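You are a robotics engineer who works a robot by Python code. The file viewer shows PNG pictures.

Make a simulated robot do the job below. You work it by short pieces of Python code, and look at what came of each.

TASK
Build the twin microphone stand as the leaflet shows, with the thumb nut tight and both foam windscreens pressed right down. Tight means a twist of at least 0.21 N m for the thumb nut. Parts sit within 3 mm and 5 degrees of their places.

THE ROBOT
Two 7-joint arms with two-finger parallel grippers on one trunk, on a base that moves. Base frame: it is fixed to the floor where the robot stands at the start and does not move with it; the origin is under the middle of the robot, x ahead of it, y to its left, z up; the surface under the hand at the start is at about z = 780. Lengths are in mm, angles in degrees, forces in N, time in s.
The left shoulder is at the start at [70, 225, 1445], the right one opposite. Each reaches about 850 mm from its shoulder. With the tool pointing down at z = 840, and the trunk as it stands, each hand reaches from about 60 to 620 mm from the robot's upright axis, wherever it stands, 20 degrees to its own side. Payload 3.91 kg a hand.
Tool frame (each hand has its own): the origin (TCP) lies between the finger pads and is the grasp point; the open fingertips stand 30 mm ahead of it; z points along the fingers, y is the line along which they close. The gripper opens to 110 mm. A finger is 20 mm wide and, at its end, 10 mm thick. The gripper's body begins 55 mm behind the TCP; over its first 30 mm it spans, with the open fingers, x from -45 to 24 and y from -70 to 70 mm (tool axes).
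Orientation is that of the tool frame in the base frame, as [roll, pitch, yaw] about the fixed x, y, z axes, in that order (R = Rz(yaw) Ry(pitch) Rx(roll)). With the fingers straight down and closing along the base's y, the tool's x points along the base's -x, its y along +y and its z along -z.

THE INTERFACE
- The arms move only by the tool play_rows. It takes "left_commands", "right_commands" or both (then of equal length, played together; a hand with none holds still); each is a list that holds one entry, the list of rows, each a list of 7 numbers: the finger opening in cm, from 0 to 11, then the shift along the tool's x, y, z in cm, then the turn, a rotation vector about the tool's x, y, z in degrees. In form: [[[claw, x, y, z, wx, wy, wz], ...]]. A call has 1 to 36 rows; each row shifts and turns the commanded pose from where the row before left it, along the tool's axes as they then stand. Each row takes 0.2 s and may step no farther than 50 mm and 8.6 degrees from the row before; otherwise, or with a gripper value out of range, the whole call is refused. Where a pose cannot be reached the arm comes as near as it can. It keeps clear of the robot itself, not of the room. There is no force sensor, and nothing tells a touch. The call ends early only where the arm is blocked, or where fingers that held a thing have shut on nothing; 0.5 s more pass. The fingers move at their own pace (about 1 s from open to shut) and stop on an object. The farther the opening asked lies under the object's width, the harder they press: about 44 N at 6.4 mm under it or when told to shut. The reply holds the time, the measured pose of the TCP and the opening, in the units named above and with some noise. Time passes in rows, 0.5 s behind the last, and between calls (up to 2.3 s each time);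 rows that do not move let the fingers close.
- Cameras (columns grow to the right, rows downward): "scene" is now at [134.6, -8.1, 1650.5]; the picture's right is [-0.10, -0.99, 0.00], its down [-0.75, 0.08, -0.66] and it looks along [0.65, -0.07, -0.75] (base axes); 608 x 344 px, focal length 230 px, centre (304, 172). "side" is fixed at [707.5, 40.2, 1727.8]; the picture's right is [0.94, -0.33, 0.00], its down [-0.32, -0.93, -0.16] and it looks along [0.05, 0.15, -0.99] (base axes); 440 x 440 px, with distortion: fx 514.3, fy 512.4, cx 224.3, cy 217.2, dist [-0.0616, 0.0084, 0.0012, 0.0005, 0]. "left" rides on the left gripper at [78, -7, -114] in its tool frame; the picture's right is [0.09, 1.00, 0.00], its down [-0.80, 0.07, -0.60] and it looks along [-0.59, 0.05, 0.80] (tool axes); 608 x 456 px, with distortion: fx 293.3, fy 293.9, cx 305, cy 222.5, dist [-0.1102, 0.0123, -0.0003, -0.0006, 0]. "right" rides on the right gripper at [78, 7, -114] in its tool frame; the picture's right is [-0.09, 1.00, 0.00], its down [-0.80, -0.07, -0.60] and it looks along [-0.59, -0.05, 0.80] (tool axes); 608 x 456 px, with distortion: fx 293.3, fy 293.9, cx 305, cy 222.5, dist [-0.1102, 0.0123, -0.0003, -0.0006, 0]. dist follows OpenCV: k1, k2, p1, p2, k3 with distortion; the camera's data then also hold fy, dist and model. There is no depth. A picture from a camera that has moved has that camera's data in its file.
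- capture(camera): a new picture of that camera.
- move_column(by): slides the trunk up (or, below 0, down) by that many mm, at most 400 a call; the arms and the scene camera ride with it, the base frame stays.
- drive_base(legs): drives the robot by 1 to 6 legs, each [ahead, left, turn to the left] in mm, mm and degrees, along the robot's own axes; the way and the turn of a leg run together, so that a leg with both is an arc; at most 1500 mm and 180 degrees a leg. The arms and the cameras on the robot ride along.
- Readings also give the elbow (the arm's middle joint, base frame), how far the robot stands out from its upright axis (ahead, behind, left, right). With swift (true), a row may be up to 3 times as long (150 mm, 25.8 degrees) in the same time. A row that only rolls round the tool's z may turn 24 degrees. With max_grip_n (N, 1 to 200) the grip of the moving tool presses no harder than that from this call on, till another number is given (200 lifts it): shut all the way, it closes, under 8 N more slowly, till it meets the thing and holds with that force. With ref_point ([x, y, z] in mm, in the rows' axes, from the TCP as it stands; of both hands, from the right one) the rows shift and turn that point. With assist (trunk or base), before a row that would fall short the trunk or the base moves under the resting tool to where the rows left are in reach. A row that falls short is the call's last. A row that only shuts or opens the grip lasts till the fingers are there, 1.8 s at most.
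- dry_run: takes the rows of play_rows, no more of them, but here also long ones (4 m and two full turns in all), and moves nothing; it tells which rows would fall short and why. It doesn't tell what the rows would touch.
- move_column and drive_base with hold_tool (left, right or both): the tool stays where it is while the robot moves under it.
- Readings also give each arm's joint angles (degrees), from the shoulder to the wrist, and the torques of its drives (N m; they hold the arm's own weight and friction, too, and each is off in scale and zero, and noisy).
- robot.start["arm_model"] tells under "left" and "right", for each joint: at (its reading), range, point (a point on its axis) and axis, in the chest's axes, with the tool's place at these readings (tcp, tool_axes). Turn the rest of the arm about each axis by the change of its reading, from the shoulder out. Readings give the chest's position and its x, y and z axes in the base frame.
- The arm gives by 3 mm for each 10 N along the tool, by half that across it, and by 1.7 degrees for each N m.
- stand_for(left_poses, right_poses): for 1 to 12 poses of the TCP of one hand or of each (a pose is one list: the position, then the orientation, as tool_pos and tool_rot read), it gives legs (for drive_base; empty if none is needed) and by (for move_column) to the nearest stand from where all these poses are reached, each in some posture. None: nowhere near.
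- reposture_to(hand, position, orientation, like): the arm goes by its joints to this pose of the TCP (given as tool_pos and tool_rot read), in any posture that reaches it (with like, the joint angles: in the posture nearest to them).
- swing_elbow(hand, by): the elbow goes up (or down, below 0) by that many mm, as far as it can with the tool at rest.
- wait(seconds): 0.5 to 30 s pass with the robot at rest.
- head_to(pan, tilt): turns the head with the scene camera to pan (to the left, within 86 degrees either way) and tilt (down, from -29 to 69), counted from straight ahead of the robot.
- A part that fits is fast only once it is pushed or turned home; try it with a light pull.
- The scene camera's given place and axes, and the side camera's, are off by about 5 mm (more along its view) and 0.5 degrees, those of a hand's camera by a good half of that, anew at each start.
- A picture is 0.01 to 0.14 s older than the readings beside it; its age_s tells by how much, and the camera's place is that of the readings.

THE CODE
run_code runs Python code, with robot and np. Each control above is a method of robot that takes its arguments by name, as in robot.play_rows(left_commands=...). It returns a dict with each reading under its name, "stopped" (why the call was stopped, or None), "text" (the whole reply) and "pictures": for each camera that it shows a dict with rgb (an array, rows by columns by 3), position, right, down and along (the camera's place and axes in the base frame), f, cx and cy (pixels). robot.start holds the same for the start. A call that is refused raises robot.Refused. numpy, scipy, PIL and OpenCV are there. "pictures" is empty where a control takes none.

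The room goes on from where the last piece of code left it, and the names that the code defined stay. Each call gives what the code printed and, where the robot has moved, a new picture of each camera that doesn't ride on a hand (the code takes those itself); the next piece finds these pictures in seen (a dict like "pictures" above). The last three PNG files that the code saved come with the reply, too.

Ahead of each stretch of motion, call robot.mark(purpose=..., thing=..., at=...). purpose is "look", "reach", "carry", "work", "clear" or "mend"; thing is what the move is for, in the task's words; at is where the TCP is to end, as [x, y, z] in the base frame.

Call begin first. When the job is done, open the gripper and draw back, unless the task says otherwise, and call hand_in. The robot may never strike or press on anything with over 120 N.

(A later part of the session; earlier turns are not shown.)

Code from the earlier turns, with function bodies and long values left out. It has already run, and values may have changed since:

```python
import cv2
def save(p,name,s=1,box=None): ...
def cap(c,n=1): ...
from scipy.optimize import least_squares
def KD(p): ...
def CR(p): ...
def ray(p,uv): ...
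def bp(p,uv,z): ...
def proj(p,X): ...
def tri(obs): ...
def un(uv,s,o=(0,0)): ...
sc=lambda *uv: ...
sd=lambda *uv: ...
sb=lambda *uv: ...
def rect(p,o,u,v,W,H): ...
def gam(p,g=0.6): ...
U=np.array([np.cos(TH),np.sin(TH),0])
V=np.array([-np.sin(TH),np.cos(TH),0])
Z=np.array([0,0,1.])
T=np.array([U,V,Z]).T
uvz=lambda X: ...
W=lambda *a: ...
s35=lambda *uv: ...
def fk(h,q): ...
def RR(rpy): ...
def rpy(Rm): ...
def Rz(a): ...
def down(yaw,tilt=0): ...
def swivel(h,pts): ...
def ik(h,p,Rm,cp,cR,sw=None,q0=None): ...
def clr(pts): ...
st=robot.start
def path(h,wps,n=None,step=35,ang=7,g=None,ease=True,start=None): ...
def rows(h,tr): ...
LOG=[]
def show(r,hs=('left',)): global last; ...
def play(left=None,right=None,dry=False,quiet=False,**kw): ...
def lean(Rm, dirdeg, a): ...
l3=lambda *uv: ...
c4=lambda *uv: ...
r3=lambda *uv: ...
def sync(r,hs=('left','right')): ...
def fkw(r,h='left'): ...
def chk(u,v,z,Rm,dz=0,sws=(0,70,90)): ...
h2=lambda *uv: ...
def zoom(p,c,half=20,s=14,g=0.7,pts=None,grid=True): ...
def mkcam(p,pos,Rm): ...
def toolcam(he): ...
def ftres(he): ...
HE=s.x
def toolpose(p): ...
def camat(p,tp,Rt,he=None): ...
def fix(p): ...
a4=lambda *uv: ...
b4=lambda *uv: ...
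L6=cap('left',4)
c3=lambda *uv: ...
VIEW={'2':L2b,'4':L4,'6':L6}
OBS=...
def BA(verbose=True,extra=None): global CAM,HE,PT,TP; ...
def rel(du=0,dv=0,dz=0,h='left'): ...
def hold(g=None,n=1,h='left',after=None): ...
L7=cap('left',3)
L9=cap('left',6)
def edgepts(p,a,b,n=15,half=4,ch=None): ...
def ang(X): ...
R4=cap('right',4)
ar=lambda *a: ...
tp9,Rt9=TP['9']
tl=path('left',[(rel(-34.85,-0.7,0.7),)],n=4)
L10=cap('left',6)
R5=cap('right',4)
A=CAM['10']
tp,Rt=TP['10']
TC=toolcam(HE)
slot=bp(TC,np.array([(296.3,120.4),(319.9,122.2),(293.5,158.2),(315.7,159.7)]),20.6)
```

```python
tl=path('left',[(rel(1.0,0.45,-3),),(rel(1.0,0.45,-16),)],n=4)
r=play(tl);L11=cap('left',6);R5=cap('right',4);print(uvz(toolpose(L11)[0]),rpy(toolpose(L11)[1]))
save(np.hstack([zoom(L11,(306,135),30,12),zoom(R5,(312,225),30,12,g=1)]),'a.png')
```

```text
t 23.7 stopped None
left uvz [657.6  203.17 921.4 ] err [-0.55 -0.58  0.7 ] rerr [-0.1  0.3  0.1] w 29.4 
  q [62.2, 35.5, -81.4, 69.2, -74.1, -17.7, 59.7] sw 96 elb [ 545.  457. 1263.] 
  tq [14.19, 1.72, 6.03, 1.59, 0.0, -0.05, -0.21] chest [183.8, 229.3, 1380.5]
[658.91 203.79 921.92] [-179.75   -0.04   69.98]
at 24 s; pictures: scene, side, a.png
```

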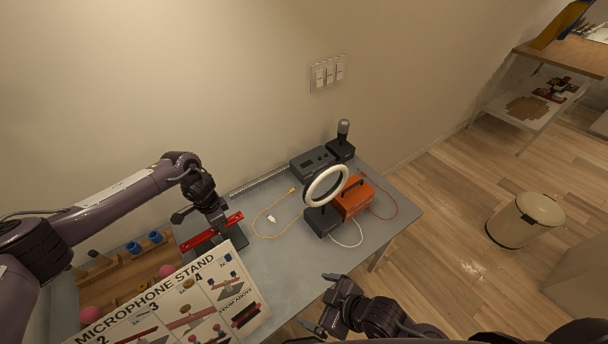

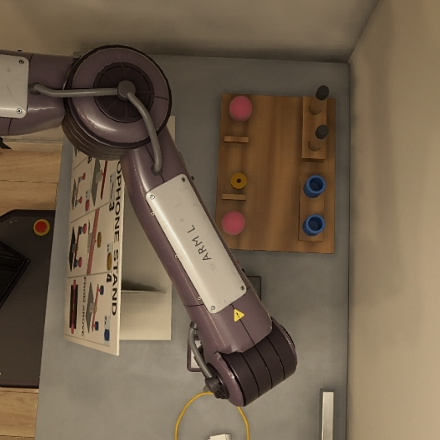

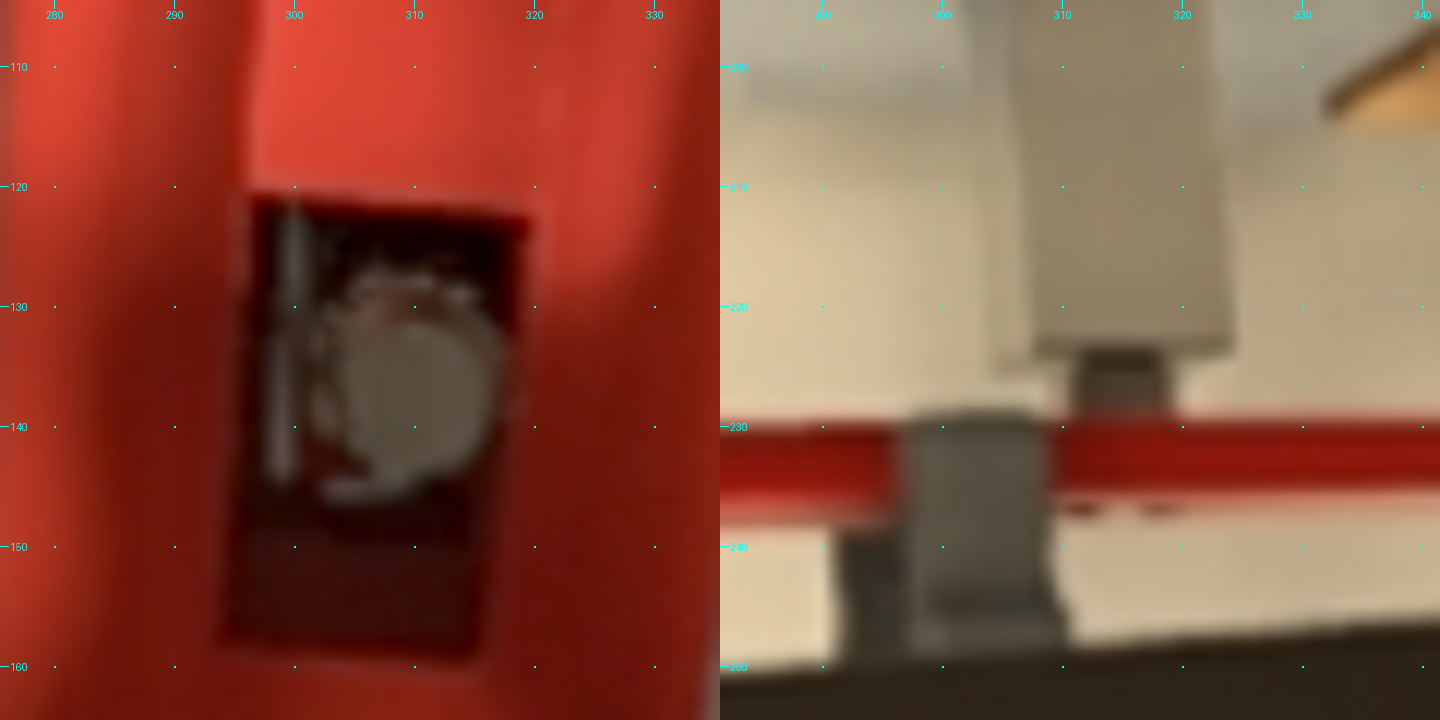

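```python
for z in(19,20,21,22):print(bp(TC,ar(310.1,137.7),z)-slot.mean(0))
def track(p0,p1,uv,half=7,guess=None,search=8):
    a=cv2.cvtColor(p0['rgb'],cv2.COLOR_RGB2GRAY).astype(np.float32);b=cv2.cvtColor(p1['rgb'],cv2.COLOR_RGB2GRAY).astype(np.float32)
    g=np.array(uv if guess is None else guess,float);S=8
    def patch(im,c,h):
        xs=np.arange(-h*S,h*S+1)/S;X,Y=np.meshgrid(c[0]+xs,c[1]+xs);return cv2.remap(im,X.astype(np.float32),Y.astype(np.float32),cv2.INTER_CUBIC)
    m=cv2.matchTemplate(patch(b,g,half+search),patch(a,uv,half),cv2.TM_CCOEFF_NORMED);_,mx,_,loc=cv2.minMaxLoc(m)
    return g+np.array(loc)/S-search,mx
VIEW['11']=L11
OBS['bNR']={'9':ar(204.5,169.5)}
OBS['bNR']['10']=track(L9,L10,OBS['bNR']['9'],guess=c3(423,513))[0]
OBS['bFR']={'10':c3(772,540)}
for n in['foot','alu','alu2','bNR']:
    X=PT.get(n,bp(CAM['10'],OBS[n]['10'],793));uv,m=track(L10,L11,OBS[n]['10'],5,guess=proj(fix(L11),X));print(n,uv,m)
    if m>.9:OBS[n]['11']=uv
del OBS['bFR']
OBS['stud']['11']=ar(310.1,137.7)
BA(['stud','bNR','foot','alu'])
for v in['9','10','11']:
    tp,Rt=TP[v];print(v,uvz(tp),'slot bottom',uvz(tp+Rt@(slot.mean(0)+[0,0,12])))
for rr in LOG[-3:]:print(uvz(fkw(rr)[0]),rr['chest axes'])
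save(L11,'b.png',3,(100,0,500,300))
```

```text
[ 2.23  1.55 -1.6 ]
[ 1.87  1.6  -0.6 ]
[1.5  1.66 0.4 ]
[1.14 1.72 1.4 ]
foot [184.82 114.33] 0.9908013939857483
alu [457.42 229.42] 0.9879781603813171
alu2 [448.03 213.45] 0.9902625679969788
bNR [237.94 177.52] 0.9977216720581055
HE [ 0.14  1.28  0.82 -0.35  0.02 -0.09  9.42  0.66  0.11] cost 15.869134514930083
2 [0.2  0.36 0.02] [ 0.01 -0.06 -0.04]
4 [ 1.06 -0.29  0.36] [-0.03 -0.02  0.03]
6 [-0.9  -0.19 -0.36] [-0.  0. -0.]
9 [0.05 0.08 0.77] [ 0.04 -0.03  0.02]
10 [ 0.22 -0.78  0.06] [-0.02  0.   -0.02]
11 [-0.63  0.78 -1.14] [0.01 0.09 0.07]
foot [557.93 205.44 785.79] [0.2, 0.3, 0.1, 0.2]
alu [821.62 119.98 806.71] [0.2, 0.4, 0.3, 0.3]
stud [660.15 234.71 901.86] [0.1, 0.1, 0.1]
bNR [602.91 153.02 794.9 ] [0.0, 0.1, 0.1]
9 [694.27 207.1  936.93] slot bottom [694.53 234.86 904.28]
10 [658.85 205.98 935.6 ] slot bottom [659.08 233.7  902.92]
11 [658.28 204.57 920.78] slot bottom [658.57 232.39 888.19]
[692.06 207.29 939.15] [[0.6389, -0.7693, -0.0028], [0.7693, 0.6389, -0.0007], [0.0023, -0.0017, 1.0]]
[654.75 206.81 938.52] [[0.6389, -0.7693, -0.0027], [0.7693, 0.6389, -0.0006], [0.0022, -0.0017, 1.0]]
[656.2  204.07 922.42] [[0.6389, -0.7693, -0.0022], [0.7693, 0.6389, -0.0003], [0.0016, -0.0014, 1.0]]
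at 24 s; pictures: b.png
```

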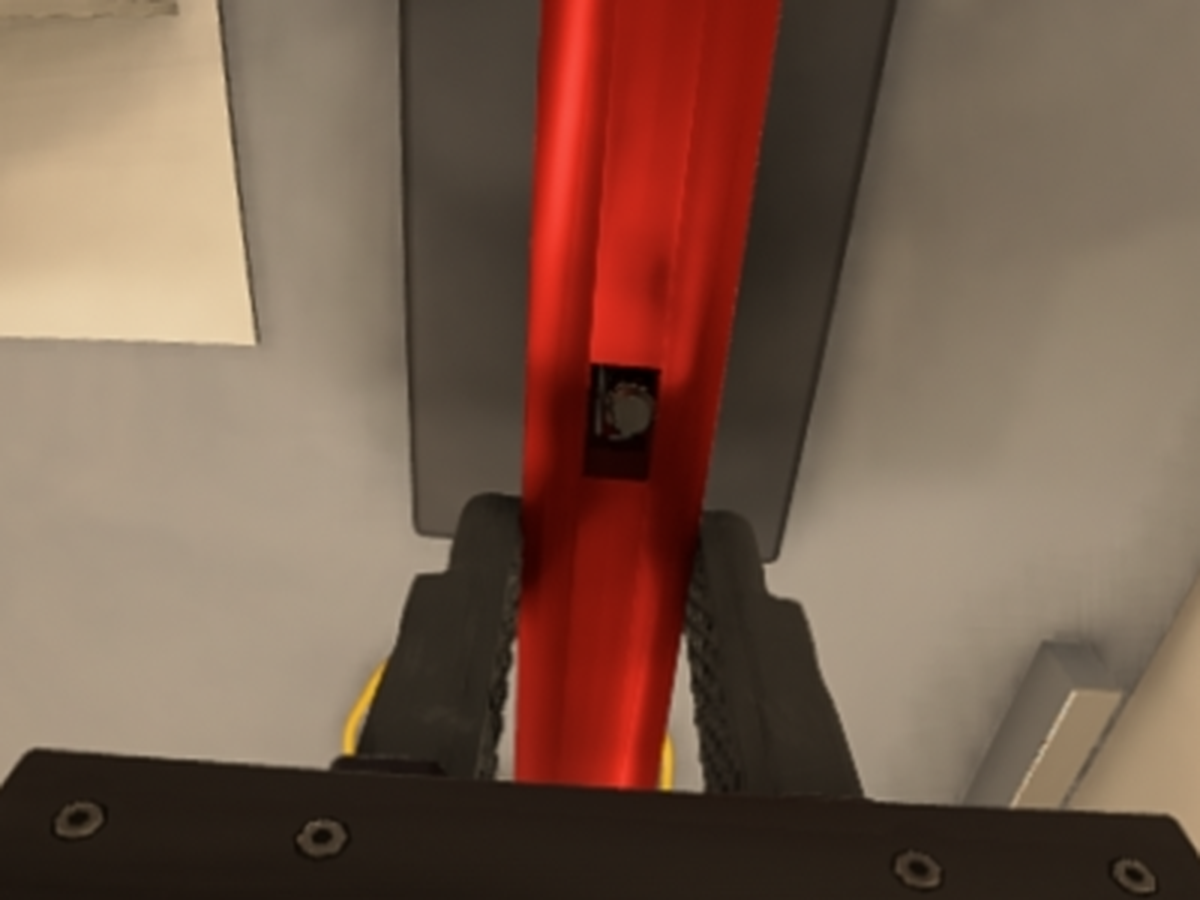

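```python
def jac(rr,h='left'):
    cR=np.array(rr['chest axes']).T;t,Rt,pts,ax=fk(h,rr[h+'_joint angles'])
    return (np.cross(ax,t-pts)/1000)@cR.T@T
print(jac(last).round(3))
def greg(rr,h='left'):
    t,Rt,pts,ax=fk(h,rr[h+'_joint angles']);cols=[]
    for k,X in[(3,pts[3]),(4,pts[4]),(5,pts[5]),(7,t-80*Rt[:,2]),(7,t-114*Rt[:,2]+78*Rt[:,0])]:
        c=np.cross(ax,X-pts)[:,2]/1000*9.81;c[k:]=0;cols.append(c)
    return np.array(cols).T
def gfit(rs):
    G=np.array([greg(x) for x in rs]);Y=np.array([x['left_joint torques'] for x in rs]);sg=np.array([.4,.4,.3,.25,.1,.1,.05])
    f=lambda x:np.r_[(((G@x[:5])*(1+x[5:12])+x[12:]-Y)/sg).ravel(),x[5:12]/.08,x[12:]/sg/3]
    return least_squares(f,np.r_[np.ones(5)*.5,np.zeros(14)]).x
FREE=[st]+LOG[:-1];GX=gfit(FREE);print(GX)
def tres(rr): return np.array(rr['left_joint torques'])-((greg(rr)@GX[:5])*(1+GX[5:12])+GX[12:])
for rr in [st]+LOG:print(rr['time'],tres(rr))
```

```text
[[ 0.39 -0.23  0.45]
 [ 0.32  0.53 -0.  ]
 [ 0.15 -0.27  0.26]
 [-0.26 -0.24  0.09]
 [ 0.13 -0.22 -0.  ]
 [-0.17 -0.09  0.  ]
 [-0.   -0.    0.  ]]
[ 1.89  0.72  0.86  0.83  0.06 -0.05 -0.18  0.05  0.1   0.02 -0.    0.    0.34  0.57 -0.03  0.15  0.11 -0.02 -0.16]
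0.0 [-0.33  0.08 -0.13  0.03  0.02  0.02  0.  ]
3.9 [ 0.3  -0.4   0.05  0.05 -0.07 -0.06  0.01]
6.7 [ 0.12 -0.16  0.08 -0.34 -0.01  0.1  -0.02]
9.6 [ 0.15 -0.61 -0.07  0.41 -0.08 -0.07  0.03]
11.8 [-0.42 -0.16  0.   -0.47  0.08  0.07 -0.04]
13.2 [ 0.34 -0.18 -0.52 -0.36  0.11 -0.01 -0.05]
14.5 [-0.12 -0.13 -0.31 -0.08 -0.07  0.09 -0.02]
16.0 [-0.42  0.42 -0.05  0.2   0.1   0.04  0.03]
17.8 [ 0.33  0.36 -0.01  0.2  -0.01 -0.03  0.01]
21.4 [-0.03  0.47  0.45  0.21  0.05 -0.03 -0.02]
22.7 [ 0.11  0.38  0.5   0.16 -0.09 -0.1   0.04]
23.7 [-0.66 -0.03 -0.92 -0.85 -0.08 -0.01 -0.05]
at 24 s; pictures: none, as the robot has not moved
```

```python
tl=path('left',[(rel(1.5,1.9,0.3),)],n=2)
r=play(tl);L12=cap('left',6);R5=cap('right',4);print(uvz(toolpose(L12)[0]),rpy(toolpose(L12)[1]),tres(r))
save(np.hstack([zoom(L12,(306,135),30,12),zoom(R5,(312,225),30,12,g=1)]),'a.png')
def addview(name,p,ref,names,half=5,thr=.9):
    VIEW[name]=p
    for n in names:
        uv,m=track(VIEW[ref],p,OBS[n][ref],half,guess=proj(fix(p),PT[n]))
        if m>thr:OBS[n][name]=uv
        else: print('lost',n,m)
addview('12',L12,'11',['foot','alu','alu2','bNR']);BA(['stud'])
tp,Rt=TP['12'];print(uvz(tp),'slot bottom',uvz(tp+Rt@(slot.mean(0)+[0,0,12])))
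```

```text
t 24.4 stopped None
left uvz [660.19 205.14 920.3 ] err [ 0.54 -0.51 -0.7 ] rerr [-0.2  0.5 -0.1] w 29.4 
  q [62.1, 35.8, -81.3, 69.1, -73.8, -17.4, 59.2] sw 96 elb [ 545.  456. 1261.] 
  tq [14.73, 3.25, 6.87, 1.75, -0.5, -0.44, -0.19] chest [185.1, 229.9, 1380.7]
[660.79 206.23 918.9 ] [-179.59    0.25   69.97] [-0.11  1.46 -0.08 -0.69 -0.59 -0.41 -0.03]
HE [ 0.13  1.15  0.83 -0.39  0.02 -0.12  9.42  0.66  0.1 ] cost 16.81900700009515
2 [0.17 0.38 0.04] [ 0.   -0.06 -0.04]
4 [ 1.11 -0.3   0.39] [-0.03 -0.02  0.03]
6 [-0.77 -0.23 -0.36] [-0. -0.  0.]
9 [ 0.22 -0.09  0.81] [ 0.03 -0.05  0.01]
10 [ 0.42 -0.97  0.09] [-0.03 -0.01 -0.03]
11 [-0.42  0.59 -1.08] [-0.    0.07  0.06]
12 [-0.56  0.33 -0.1 ] [0.03 0.04 0.02]
stud [660.34 234.55 901.98] [0.1, 0.1, 0.2]
[660.23 206.56 918.8 ] slot bottom [660.47 234.24 886.08]
at 24 s; pictures: scene, side, a.png
```

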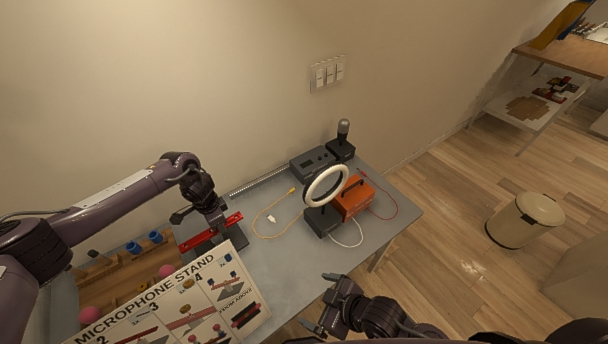

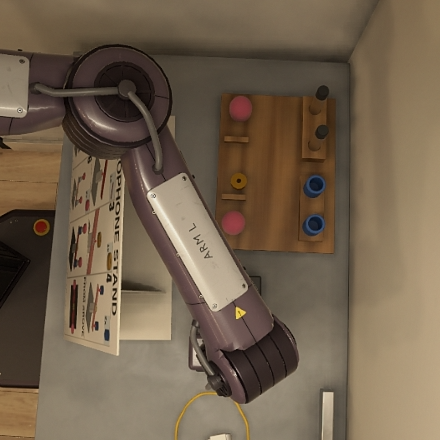

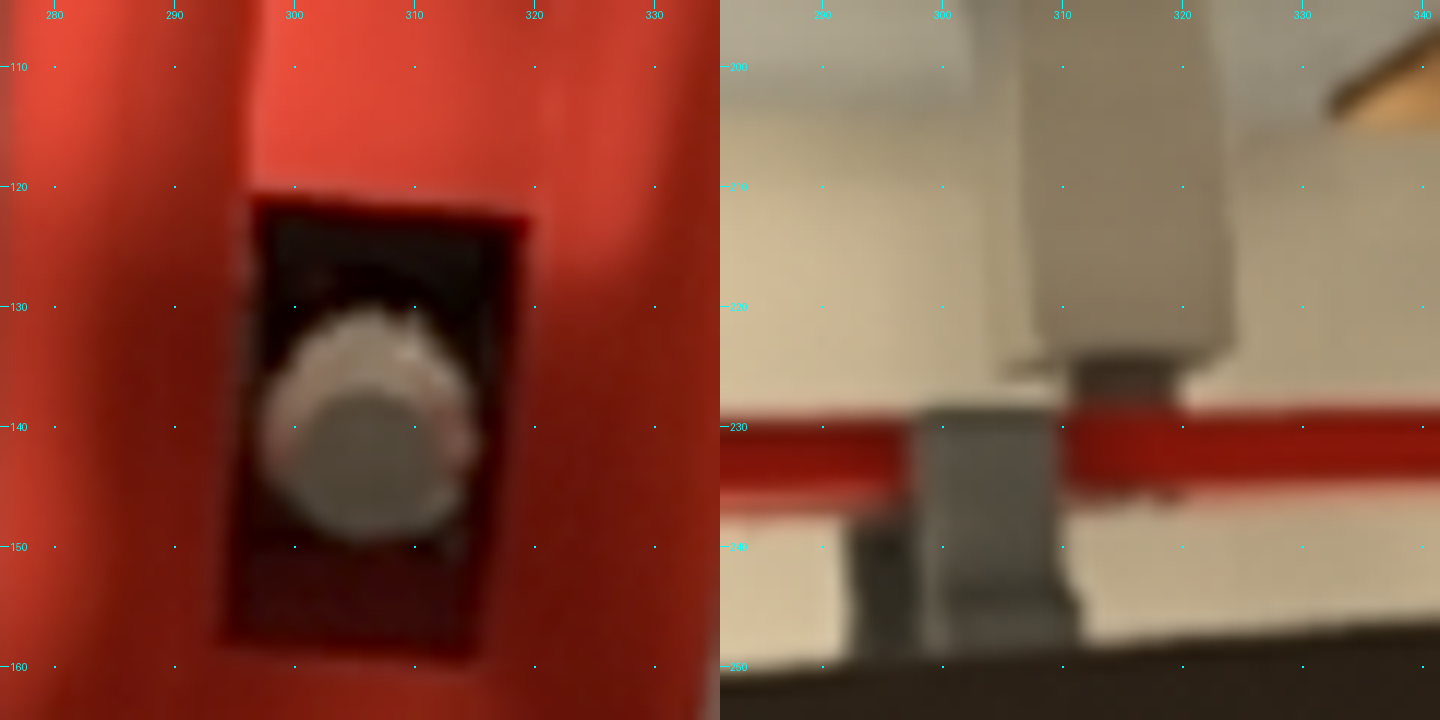

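```python
robot.mark(purpose='work',thing='red bar',at=rel(0,0,-12).tolist())
tl=path('left',[(rel(-.1,-.2,-12),)],n=4)
r=play(tl);L13=cap('left',6);R5=cap('right',4);print(uvz(toolpose(L13)[0]),rpy(toolpose(L13)[1]),tres(r))
def force(rr):
    sg=np.array([.4,.4,.35,.3,.09,.08]);return np.linalg.lstsq(jac(rr)[:6]/sg[:,None],tres(rr)[:6]/sg,rcond=None)[0]
print('force by hand',force(r))
save(np.hstack([zoom(L13,(306,135),30,12),zoom(R5,(312,225),30,12,g=1)]),'a.png')
addview('13',L13,'12',['foot','alu','alu2','bNR']);BA(['stud'])
tp,Rt=TP['13'];print(uvz(tp),'slot bottom',uvz(tp+Rt@(slot.mean(0)+[0,0,12])))
```

```text
t 25.5 stopped None
left uvz [660.2  204.51 909.7 ] err [ 0.65 -0.94  0.7 ] rerr [-0.1  0.4  0.1] w 29.4 
  q [61.4, 34.7, -81.8, 66.9, -72.6, -17.5, 58.1] sw 96 elb [ 544.  452. 1258.] 
  tq [14.11, 2.22, 5.57, 0.71, 0.68, -0.56, -0.23] chest [181.8, 231.0, 1381.3]
[660.9  205.35 909.66] [-179.71   -0.     70.13] [-0.78  0.44 -1.22 -1.72  0.6  -0.52 -0.07]
force by hand [ 3.67 -0.59 -6.14]
HE [ 0.14  1.04  0.83 -0.41  0.02 -0.14  9.42  0.66  0.1 ] cost 17.577402887427443
2 [0.15 0.41 0.05] [ 0.   -0.07 -0.03]
4 [ 1.13 -0.3   0.4 ] [-0.03 -0.02  0.03]
6 [-0.69 -0.25 -0.36] [-0.01 -0.    0.  ]
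9 [ 0.37 -0.24  0.77] [ 0.02 -0.06  0.01]
10 [ 0.56 -1.12  0.07] [-0.03 -0.02 -0.02]
11 [-0.27  0.44 -1.1 ] [-0.01  0.06  0.06]
12 [-0.4   0.19 -0.12] [0.03 0.03 0.02]
13 [-0.52  0.37  0.04] [ 0.03  0.03 -0.  ]
stud [660.48 234.38 901.91] [0.1, 0.1, 0.2]
[660.38 205.72 909.7 ] slot bottom [660.64 233.55 877.11]
at 26 s; pictures: scene, side, a.png
```

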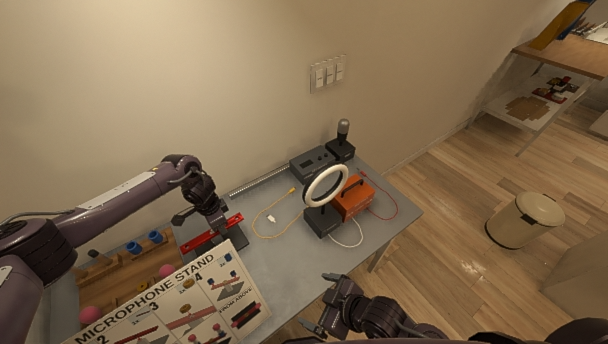

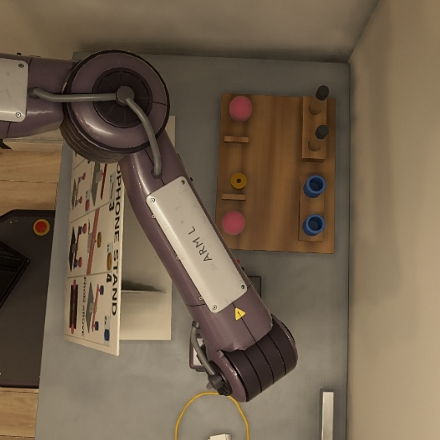

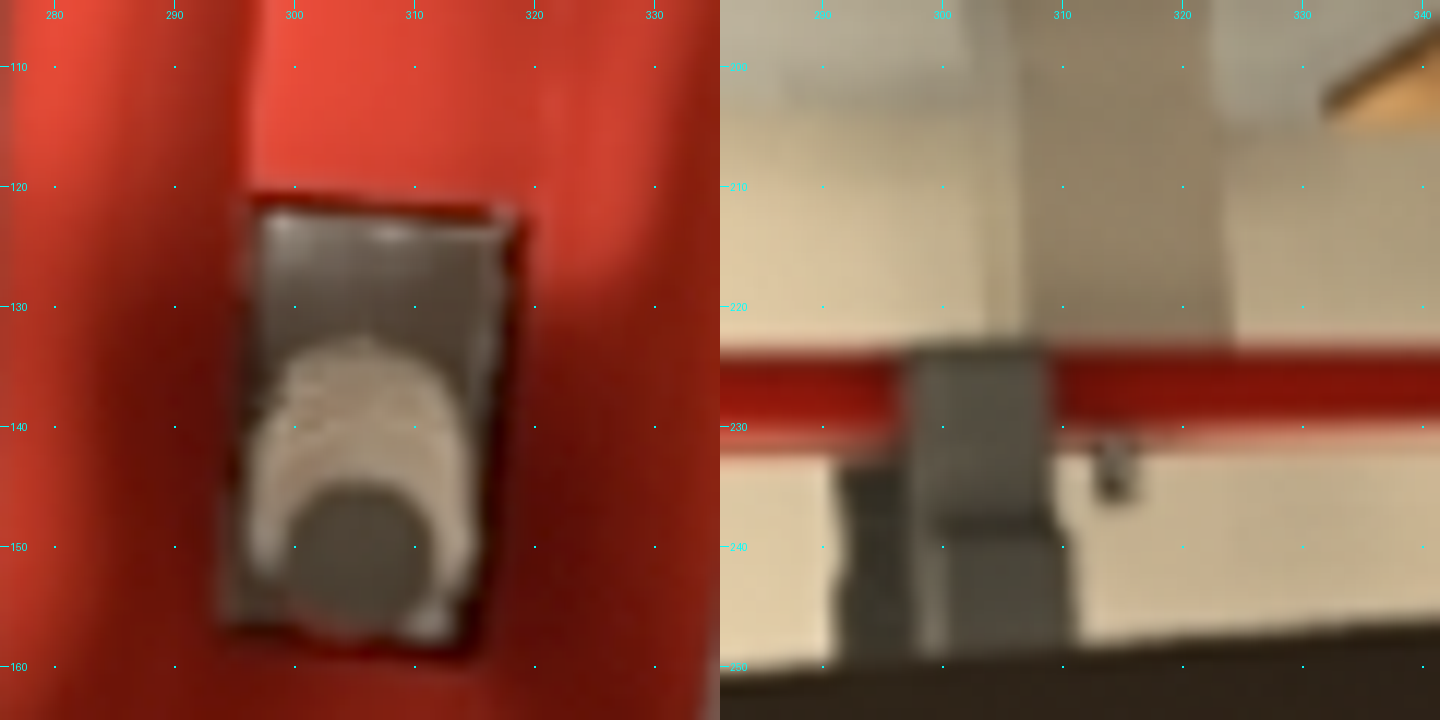

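```python
print(last["left joints allow a turn about the tool's z of"])
save(np.hstack([zoom(L6,(197,177),35,10),zoom(L7,(173,212),35,10)]),'a.png')
def topview(cam,u,v,z,half,s=12):
    return rect(cam,W(u-half,v+half,z),2*half*U,-2*half*V,2*half*s+1,2*half*s+1)
save(np.hstack([topview(CAM['6'],678,491,801,22),topview(fix(L7),678,491,801,22),topview(CAM['2'],678,491,801,22)]),'b.png');print(uvz(PT['nut']),uvz(PT['barcR']))
```

```text
[260.0, -120.0]
[678.28 490.84 800.9 ] [761.59 432.55 797.58]
at 26 s; pictures: a.png, b.png
```

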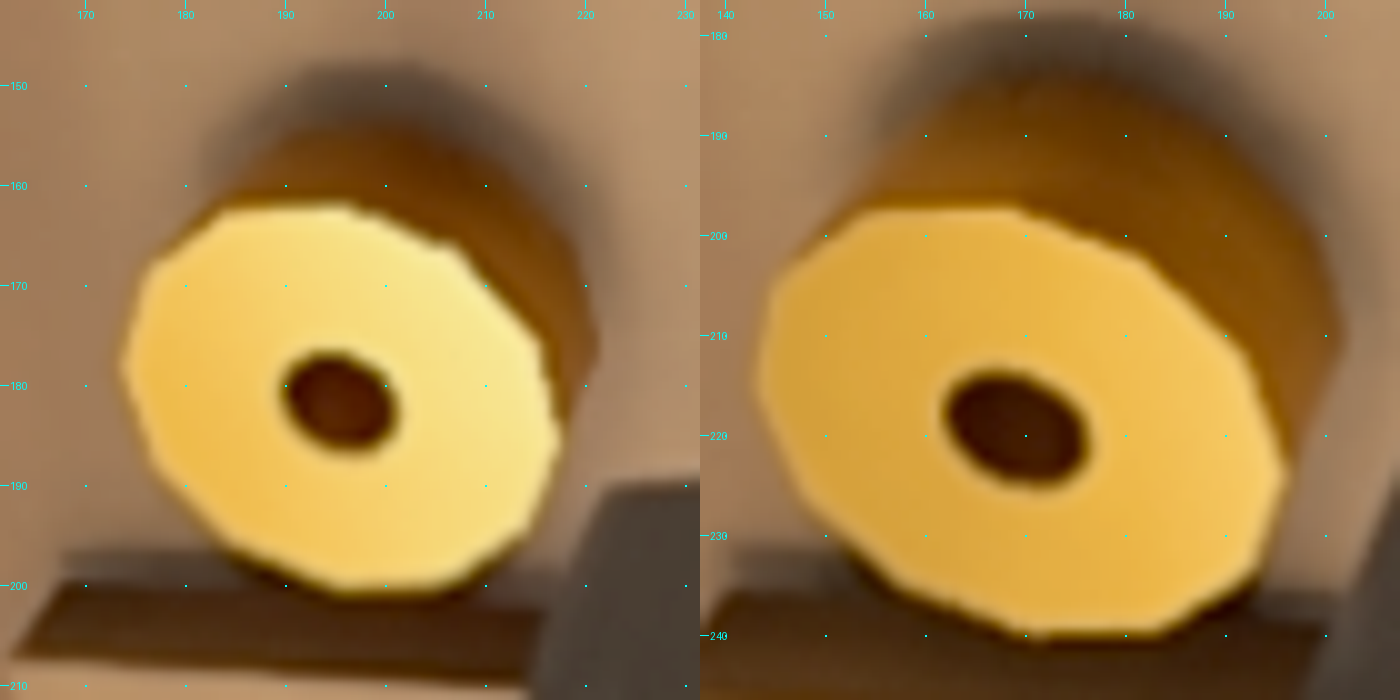

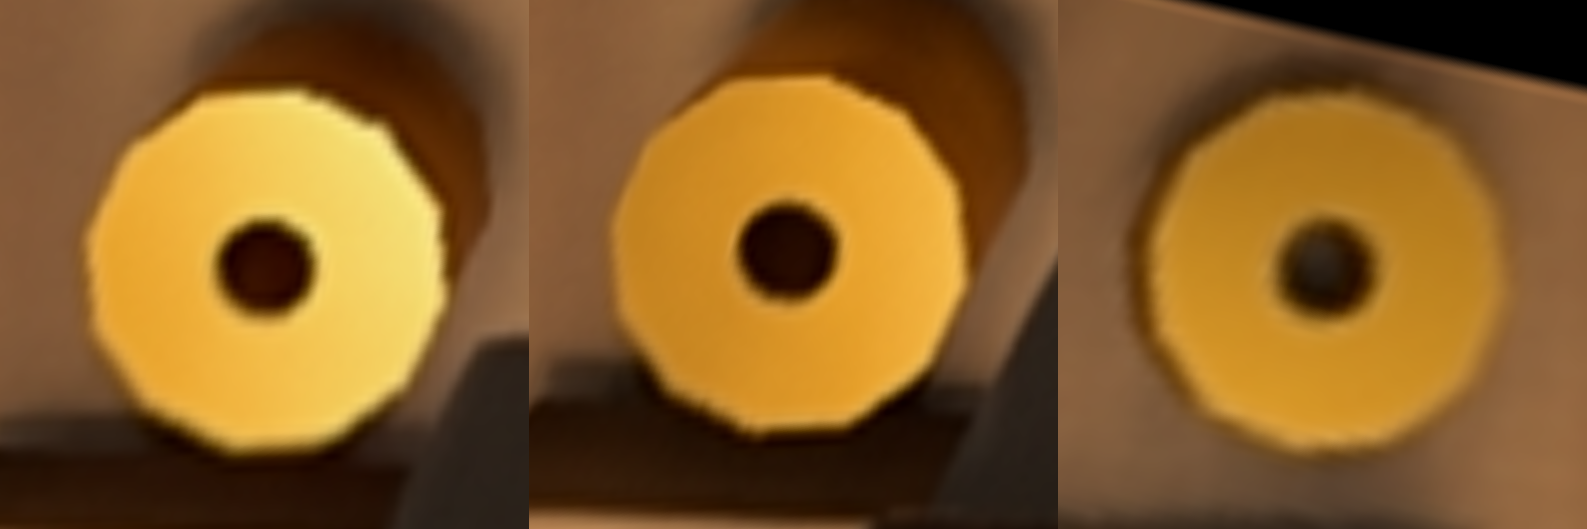

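```python
robot.mark(purpose='clear',thing='red bar',at=rel(0,0,30).tolist())
r=play(hold(4.4))
robot.mark(purpose='reach',thing='thumb nut',at=W(678,491,822).tolist())
tl=path('left',[(rel(0,2,30),),(W(668,350,925),down(73)),(W(676,470,892),down(75)),(W(677,490.5,858),down(75.3))],step=35)
r=play(tl);L14=cap('left',6);print(uvz(toolpose(L14)[0]),rpy(toolpose(L14)[1]),tres(r))
save(L14,'a.png',2);save(np.hstack([topview(fix(L14),678,491,801,22),topview(CAM['6'],678,491,801,22)]),'b.png')
R6=cap('right',4);save(zoom(R6,(305,215),60,8,g=1),'c.png')
```

```text
t 26.5 stopped None
left uvz [661.42 205.26 908.  ] err [ 1.87 -0.19 -1.  ] rerr [0.  0.4 0.1] w 44.3 
  q [61.3, 34.7, -81.8, 66.7, -72.4, -17.5, 58.0] sw 96 elb [ 542.  454. 1258.] 
  tq [14.3, 1.98, 6.78, 2.32, 0.12, 0.0, -0.18] chest [184.2, 229.0, 1380.6]
t 30.0 stopped None
left uvz [679.82 488.23 856.4 ] err [ 2.82 -2.27 -1.6 ] rerr [-0.01  0.1   0.3 ] w 44.3 
  q [48.4, 68.4, -85.5, 74.8, -52.9, -5.2, 39.9] sw 120 elb [ 491.  622. 1296.] 
  tq [9.73, 6.78, 6.15, -0.03, -0.01, -0.1, -0.12] chest [184.8, 232.3, 1379.7]
[679.06 489.03 856.28] [-179.92   -0.08   75.58] [ 0.2   0.08 -0.   -0.6  -0.1  -0.05  0.04]
at 30 s; pictures: scene, side, a.png, b.png, c.png
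```

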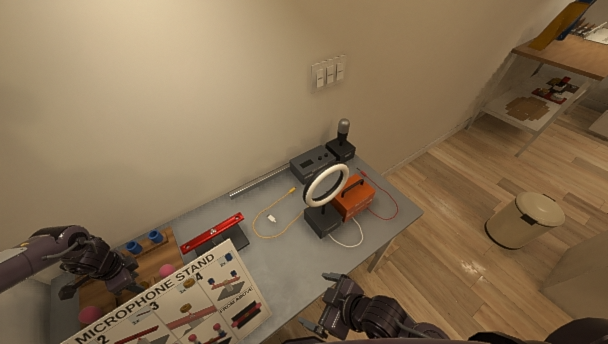

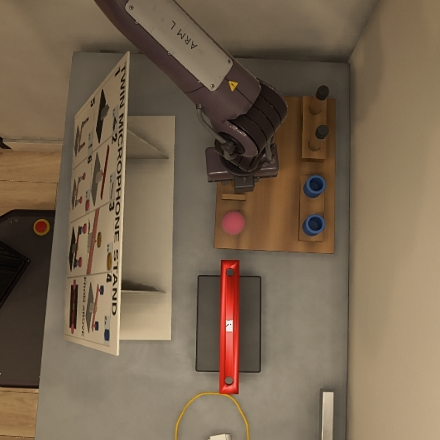

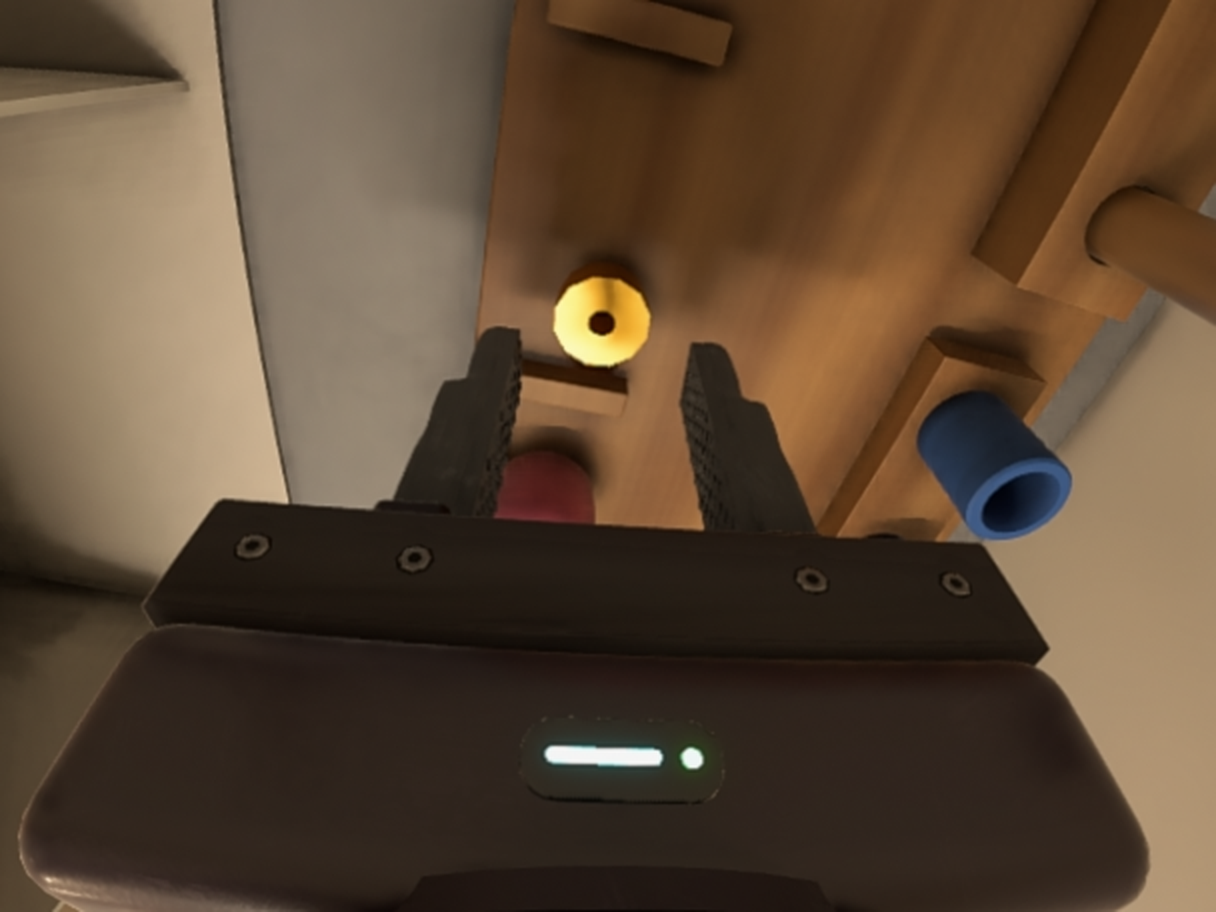

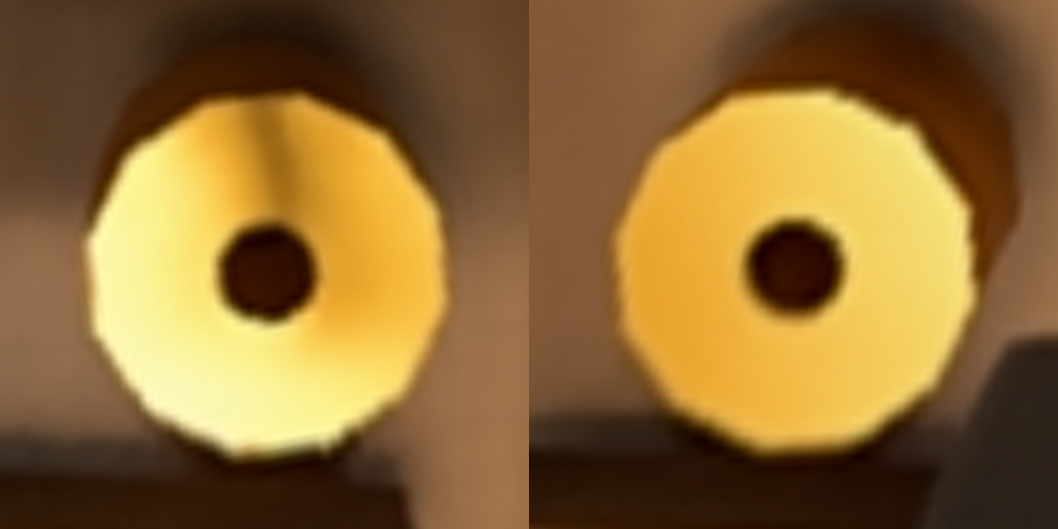

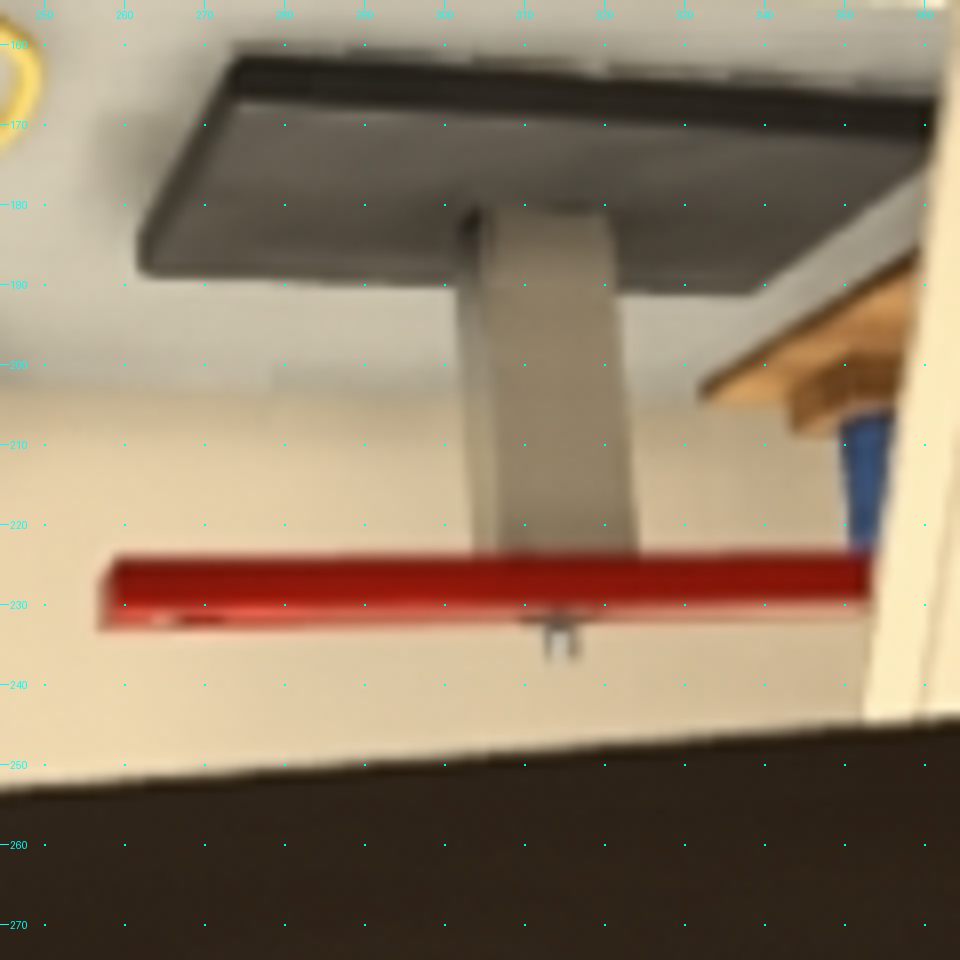

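```python
tl=path('left',[(rel(-0.8,1.3,-34.3),)],n=4)
r=play(tl);L15=cap('left',4)
r=play(hold(0));L16=cap('left',6)
print(uvz(toolpose(L15)[0]),uvz(toolpose(L16)[0]),tres(r))
TC=toolcam(HE)
def toolview(p,z,half=22,s=12,x=0,y=0):
    c=mkcam(p,TC['position'],CR(TC));return rect(c,ar(x+half,y-half,z),ar(0,2*half,0),ar(-2*half,0,0),2*half*s+1,2*half*s+1)
def cross(im):
    im=im.copy();h,w=im.shape[:2];im[h//2,::4]=(0,255,0);im[::4,w//2]=(0,255,0);return im
save(np.hstack([cross(toolview(L15,21)),cross(toolview(L16,21))]),'a.png');save(L16,'b.png',2)
```

```text
t 31.4 stopped None
left uvz [678.95 492.49 822.  ] err [ 2.75  0.69 -1.7 ] rerr [-0.01  0.1   0.3 ] w 44.3 
  q [45.5, 64.4, -86.4, 68.5, -48.9, -3.9, 37.9] sw 122 elb [ 493.  610. 1279.] 
  tq [9.29, 7.47, 5.42, 0.33, 0.12, -0.04, -0.13] chest [184.8, 232.3, 1379.7]
t 33.3 stopped None
left uvz [676.55 493.86 823.1 ] err [ 0.35  2.06 -0.6 ] rerr [-0.02  0.2   0.3 ] w 27.8 
  q [45.4, 64.5, -86.3, 68.7, -48.9, -3.8, 37.9] sw 122 elb [ 491.  607. 1278.] 
  tq [9.08, 7.59, 5.19, 0.07, -0.07, -0.03, -0.14] chest [184.9, 232.2, 1379.7]
[677.62 494.19 822.63] [676.51 494.61 821.67] [-0.51  0.6  -0.41 -0.3  -0.16  0.02  0.02]
at 33 s; pictures: scene, side, a.png, b.png
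```

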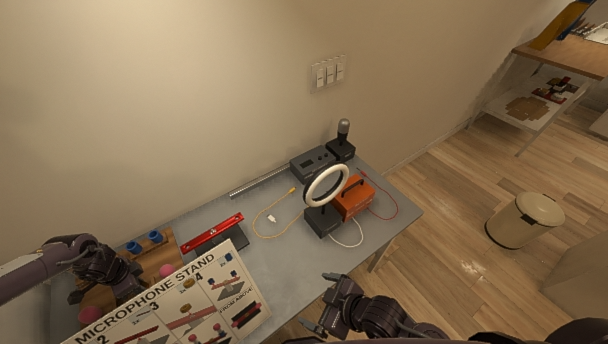

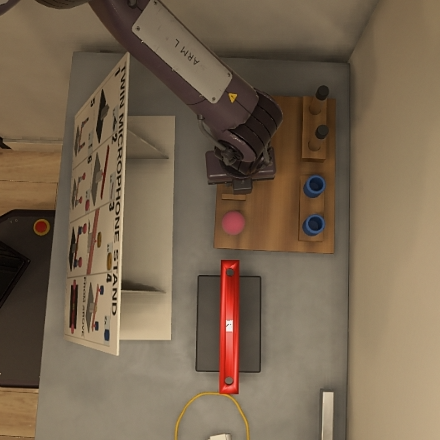

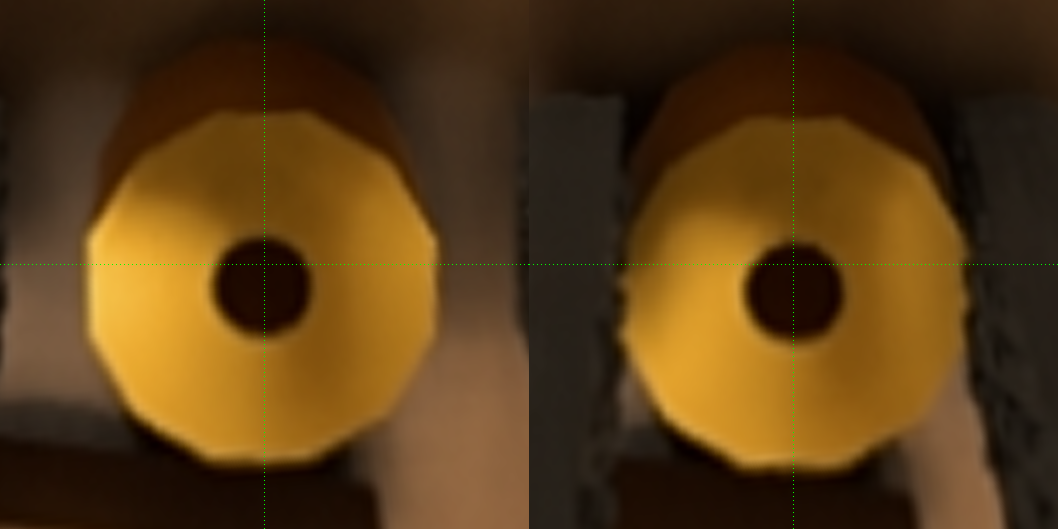

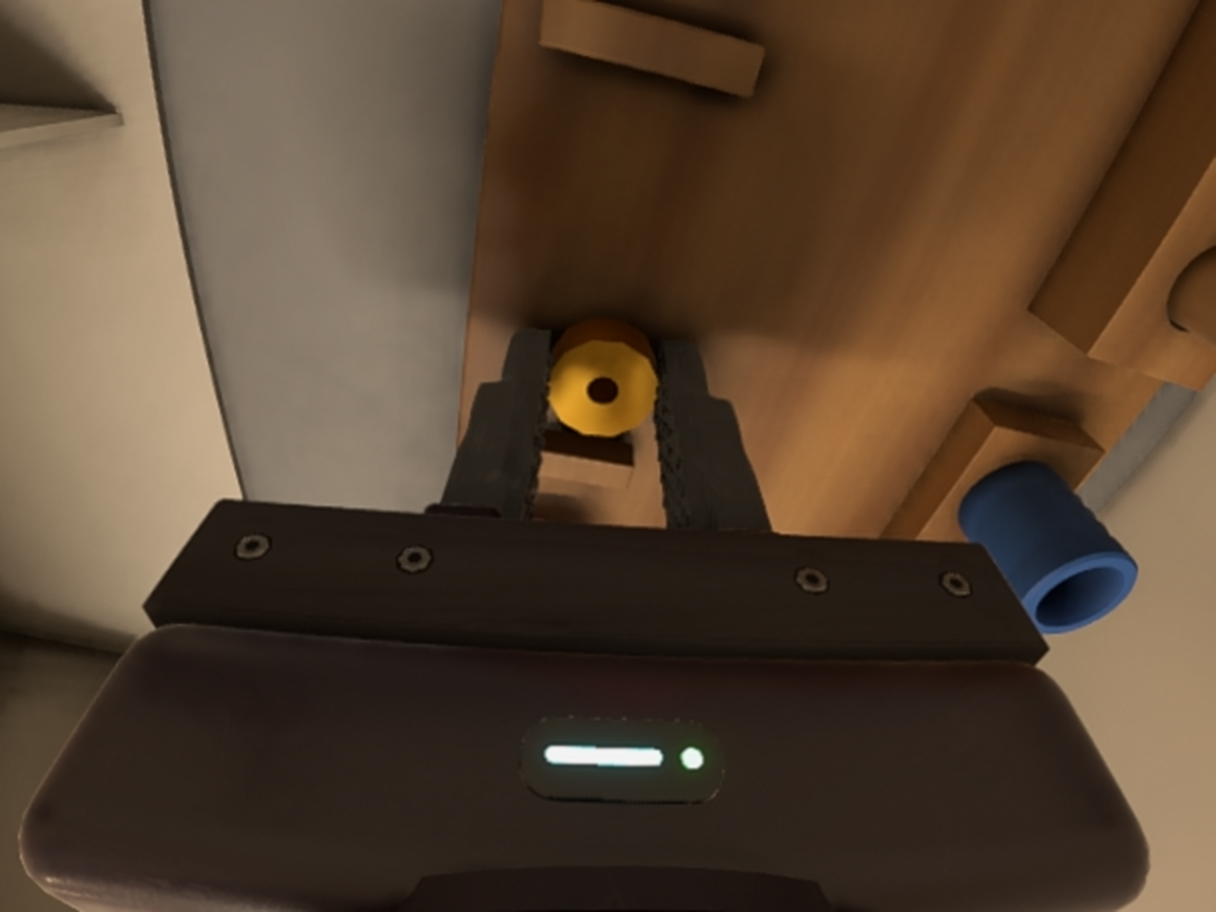

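```python
NUT=ar(-2.3,0.1,34);STUD=W(660.5,234.3,901.9)
Rn=down(165);goal=STUD-Rn@NUT+W(-1.3,0,7)
g=uvz(goal)
tl=path('left',[(rel(0,0,45),),(W(674,440,925),down(92)),(W(664,280,956),down(150)),(W(g[0],g[1],955),Rn),(goal,)],step=35,ang=7)
print(len(tl),g)
if 'every row' in play(tl,dry=True):
    robot.mark(purpose='carry',thing='thumb nut',at=(goal-7*Z).tolist())
    r=play(tl);L17=cap('left',6);print(uvz(toolpose(L17)[0]),rpy(toolpose(L17)[1]),tres(r),r["left joints allow a turn about the tool's z of"])
    save(L17,'a.png',2);R6=cap('right',4);save(np.hstack([zoom(R6,(312,225),30,12,g=1)[:529],cross(toolview(L17,21))]),'c.png')
```

```text
17 [656.91 234.02 942.9 ]
every row is in reach
t 37.2 stopped None
left uvz [656.66 231.9  942.  ] err [-0.26 -2.12 -0.9 ] rerr [ 0.08  0.21 -0.  ] w 28.0 
  q [62.9, 42.0, -80.5, 77.1, -76.4, -17.2, 156.6] sw 96 elb [ 544.  489. 1274.] 
  tq [13.63, 2.61, 7.38, 2.45, 0.19, -0.08, -0.19] chest [184.5, 231.3, 1379.6]
[657.57 233.15 942.18] [179.92  -0.17 165.05] [-0.56  0.51  0.02  0.07  0.09 -0.1  -0.03] [350.0, -20.0]
at 37 s; pictures: scene, side, a.png, c.png
```

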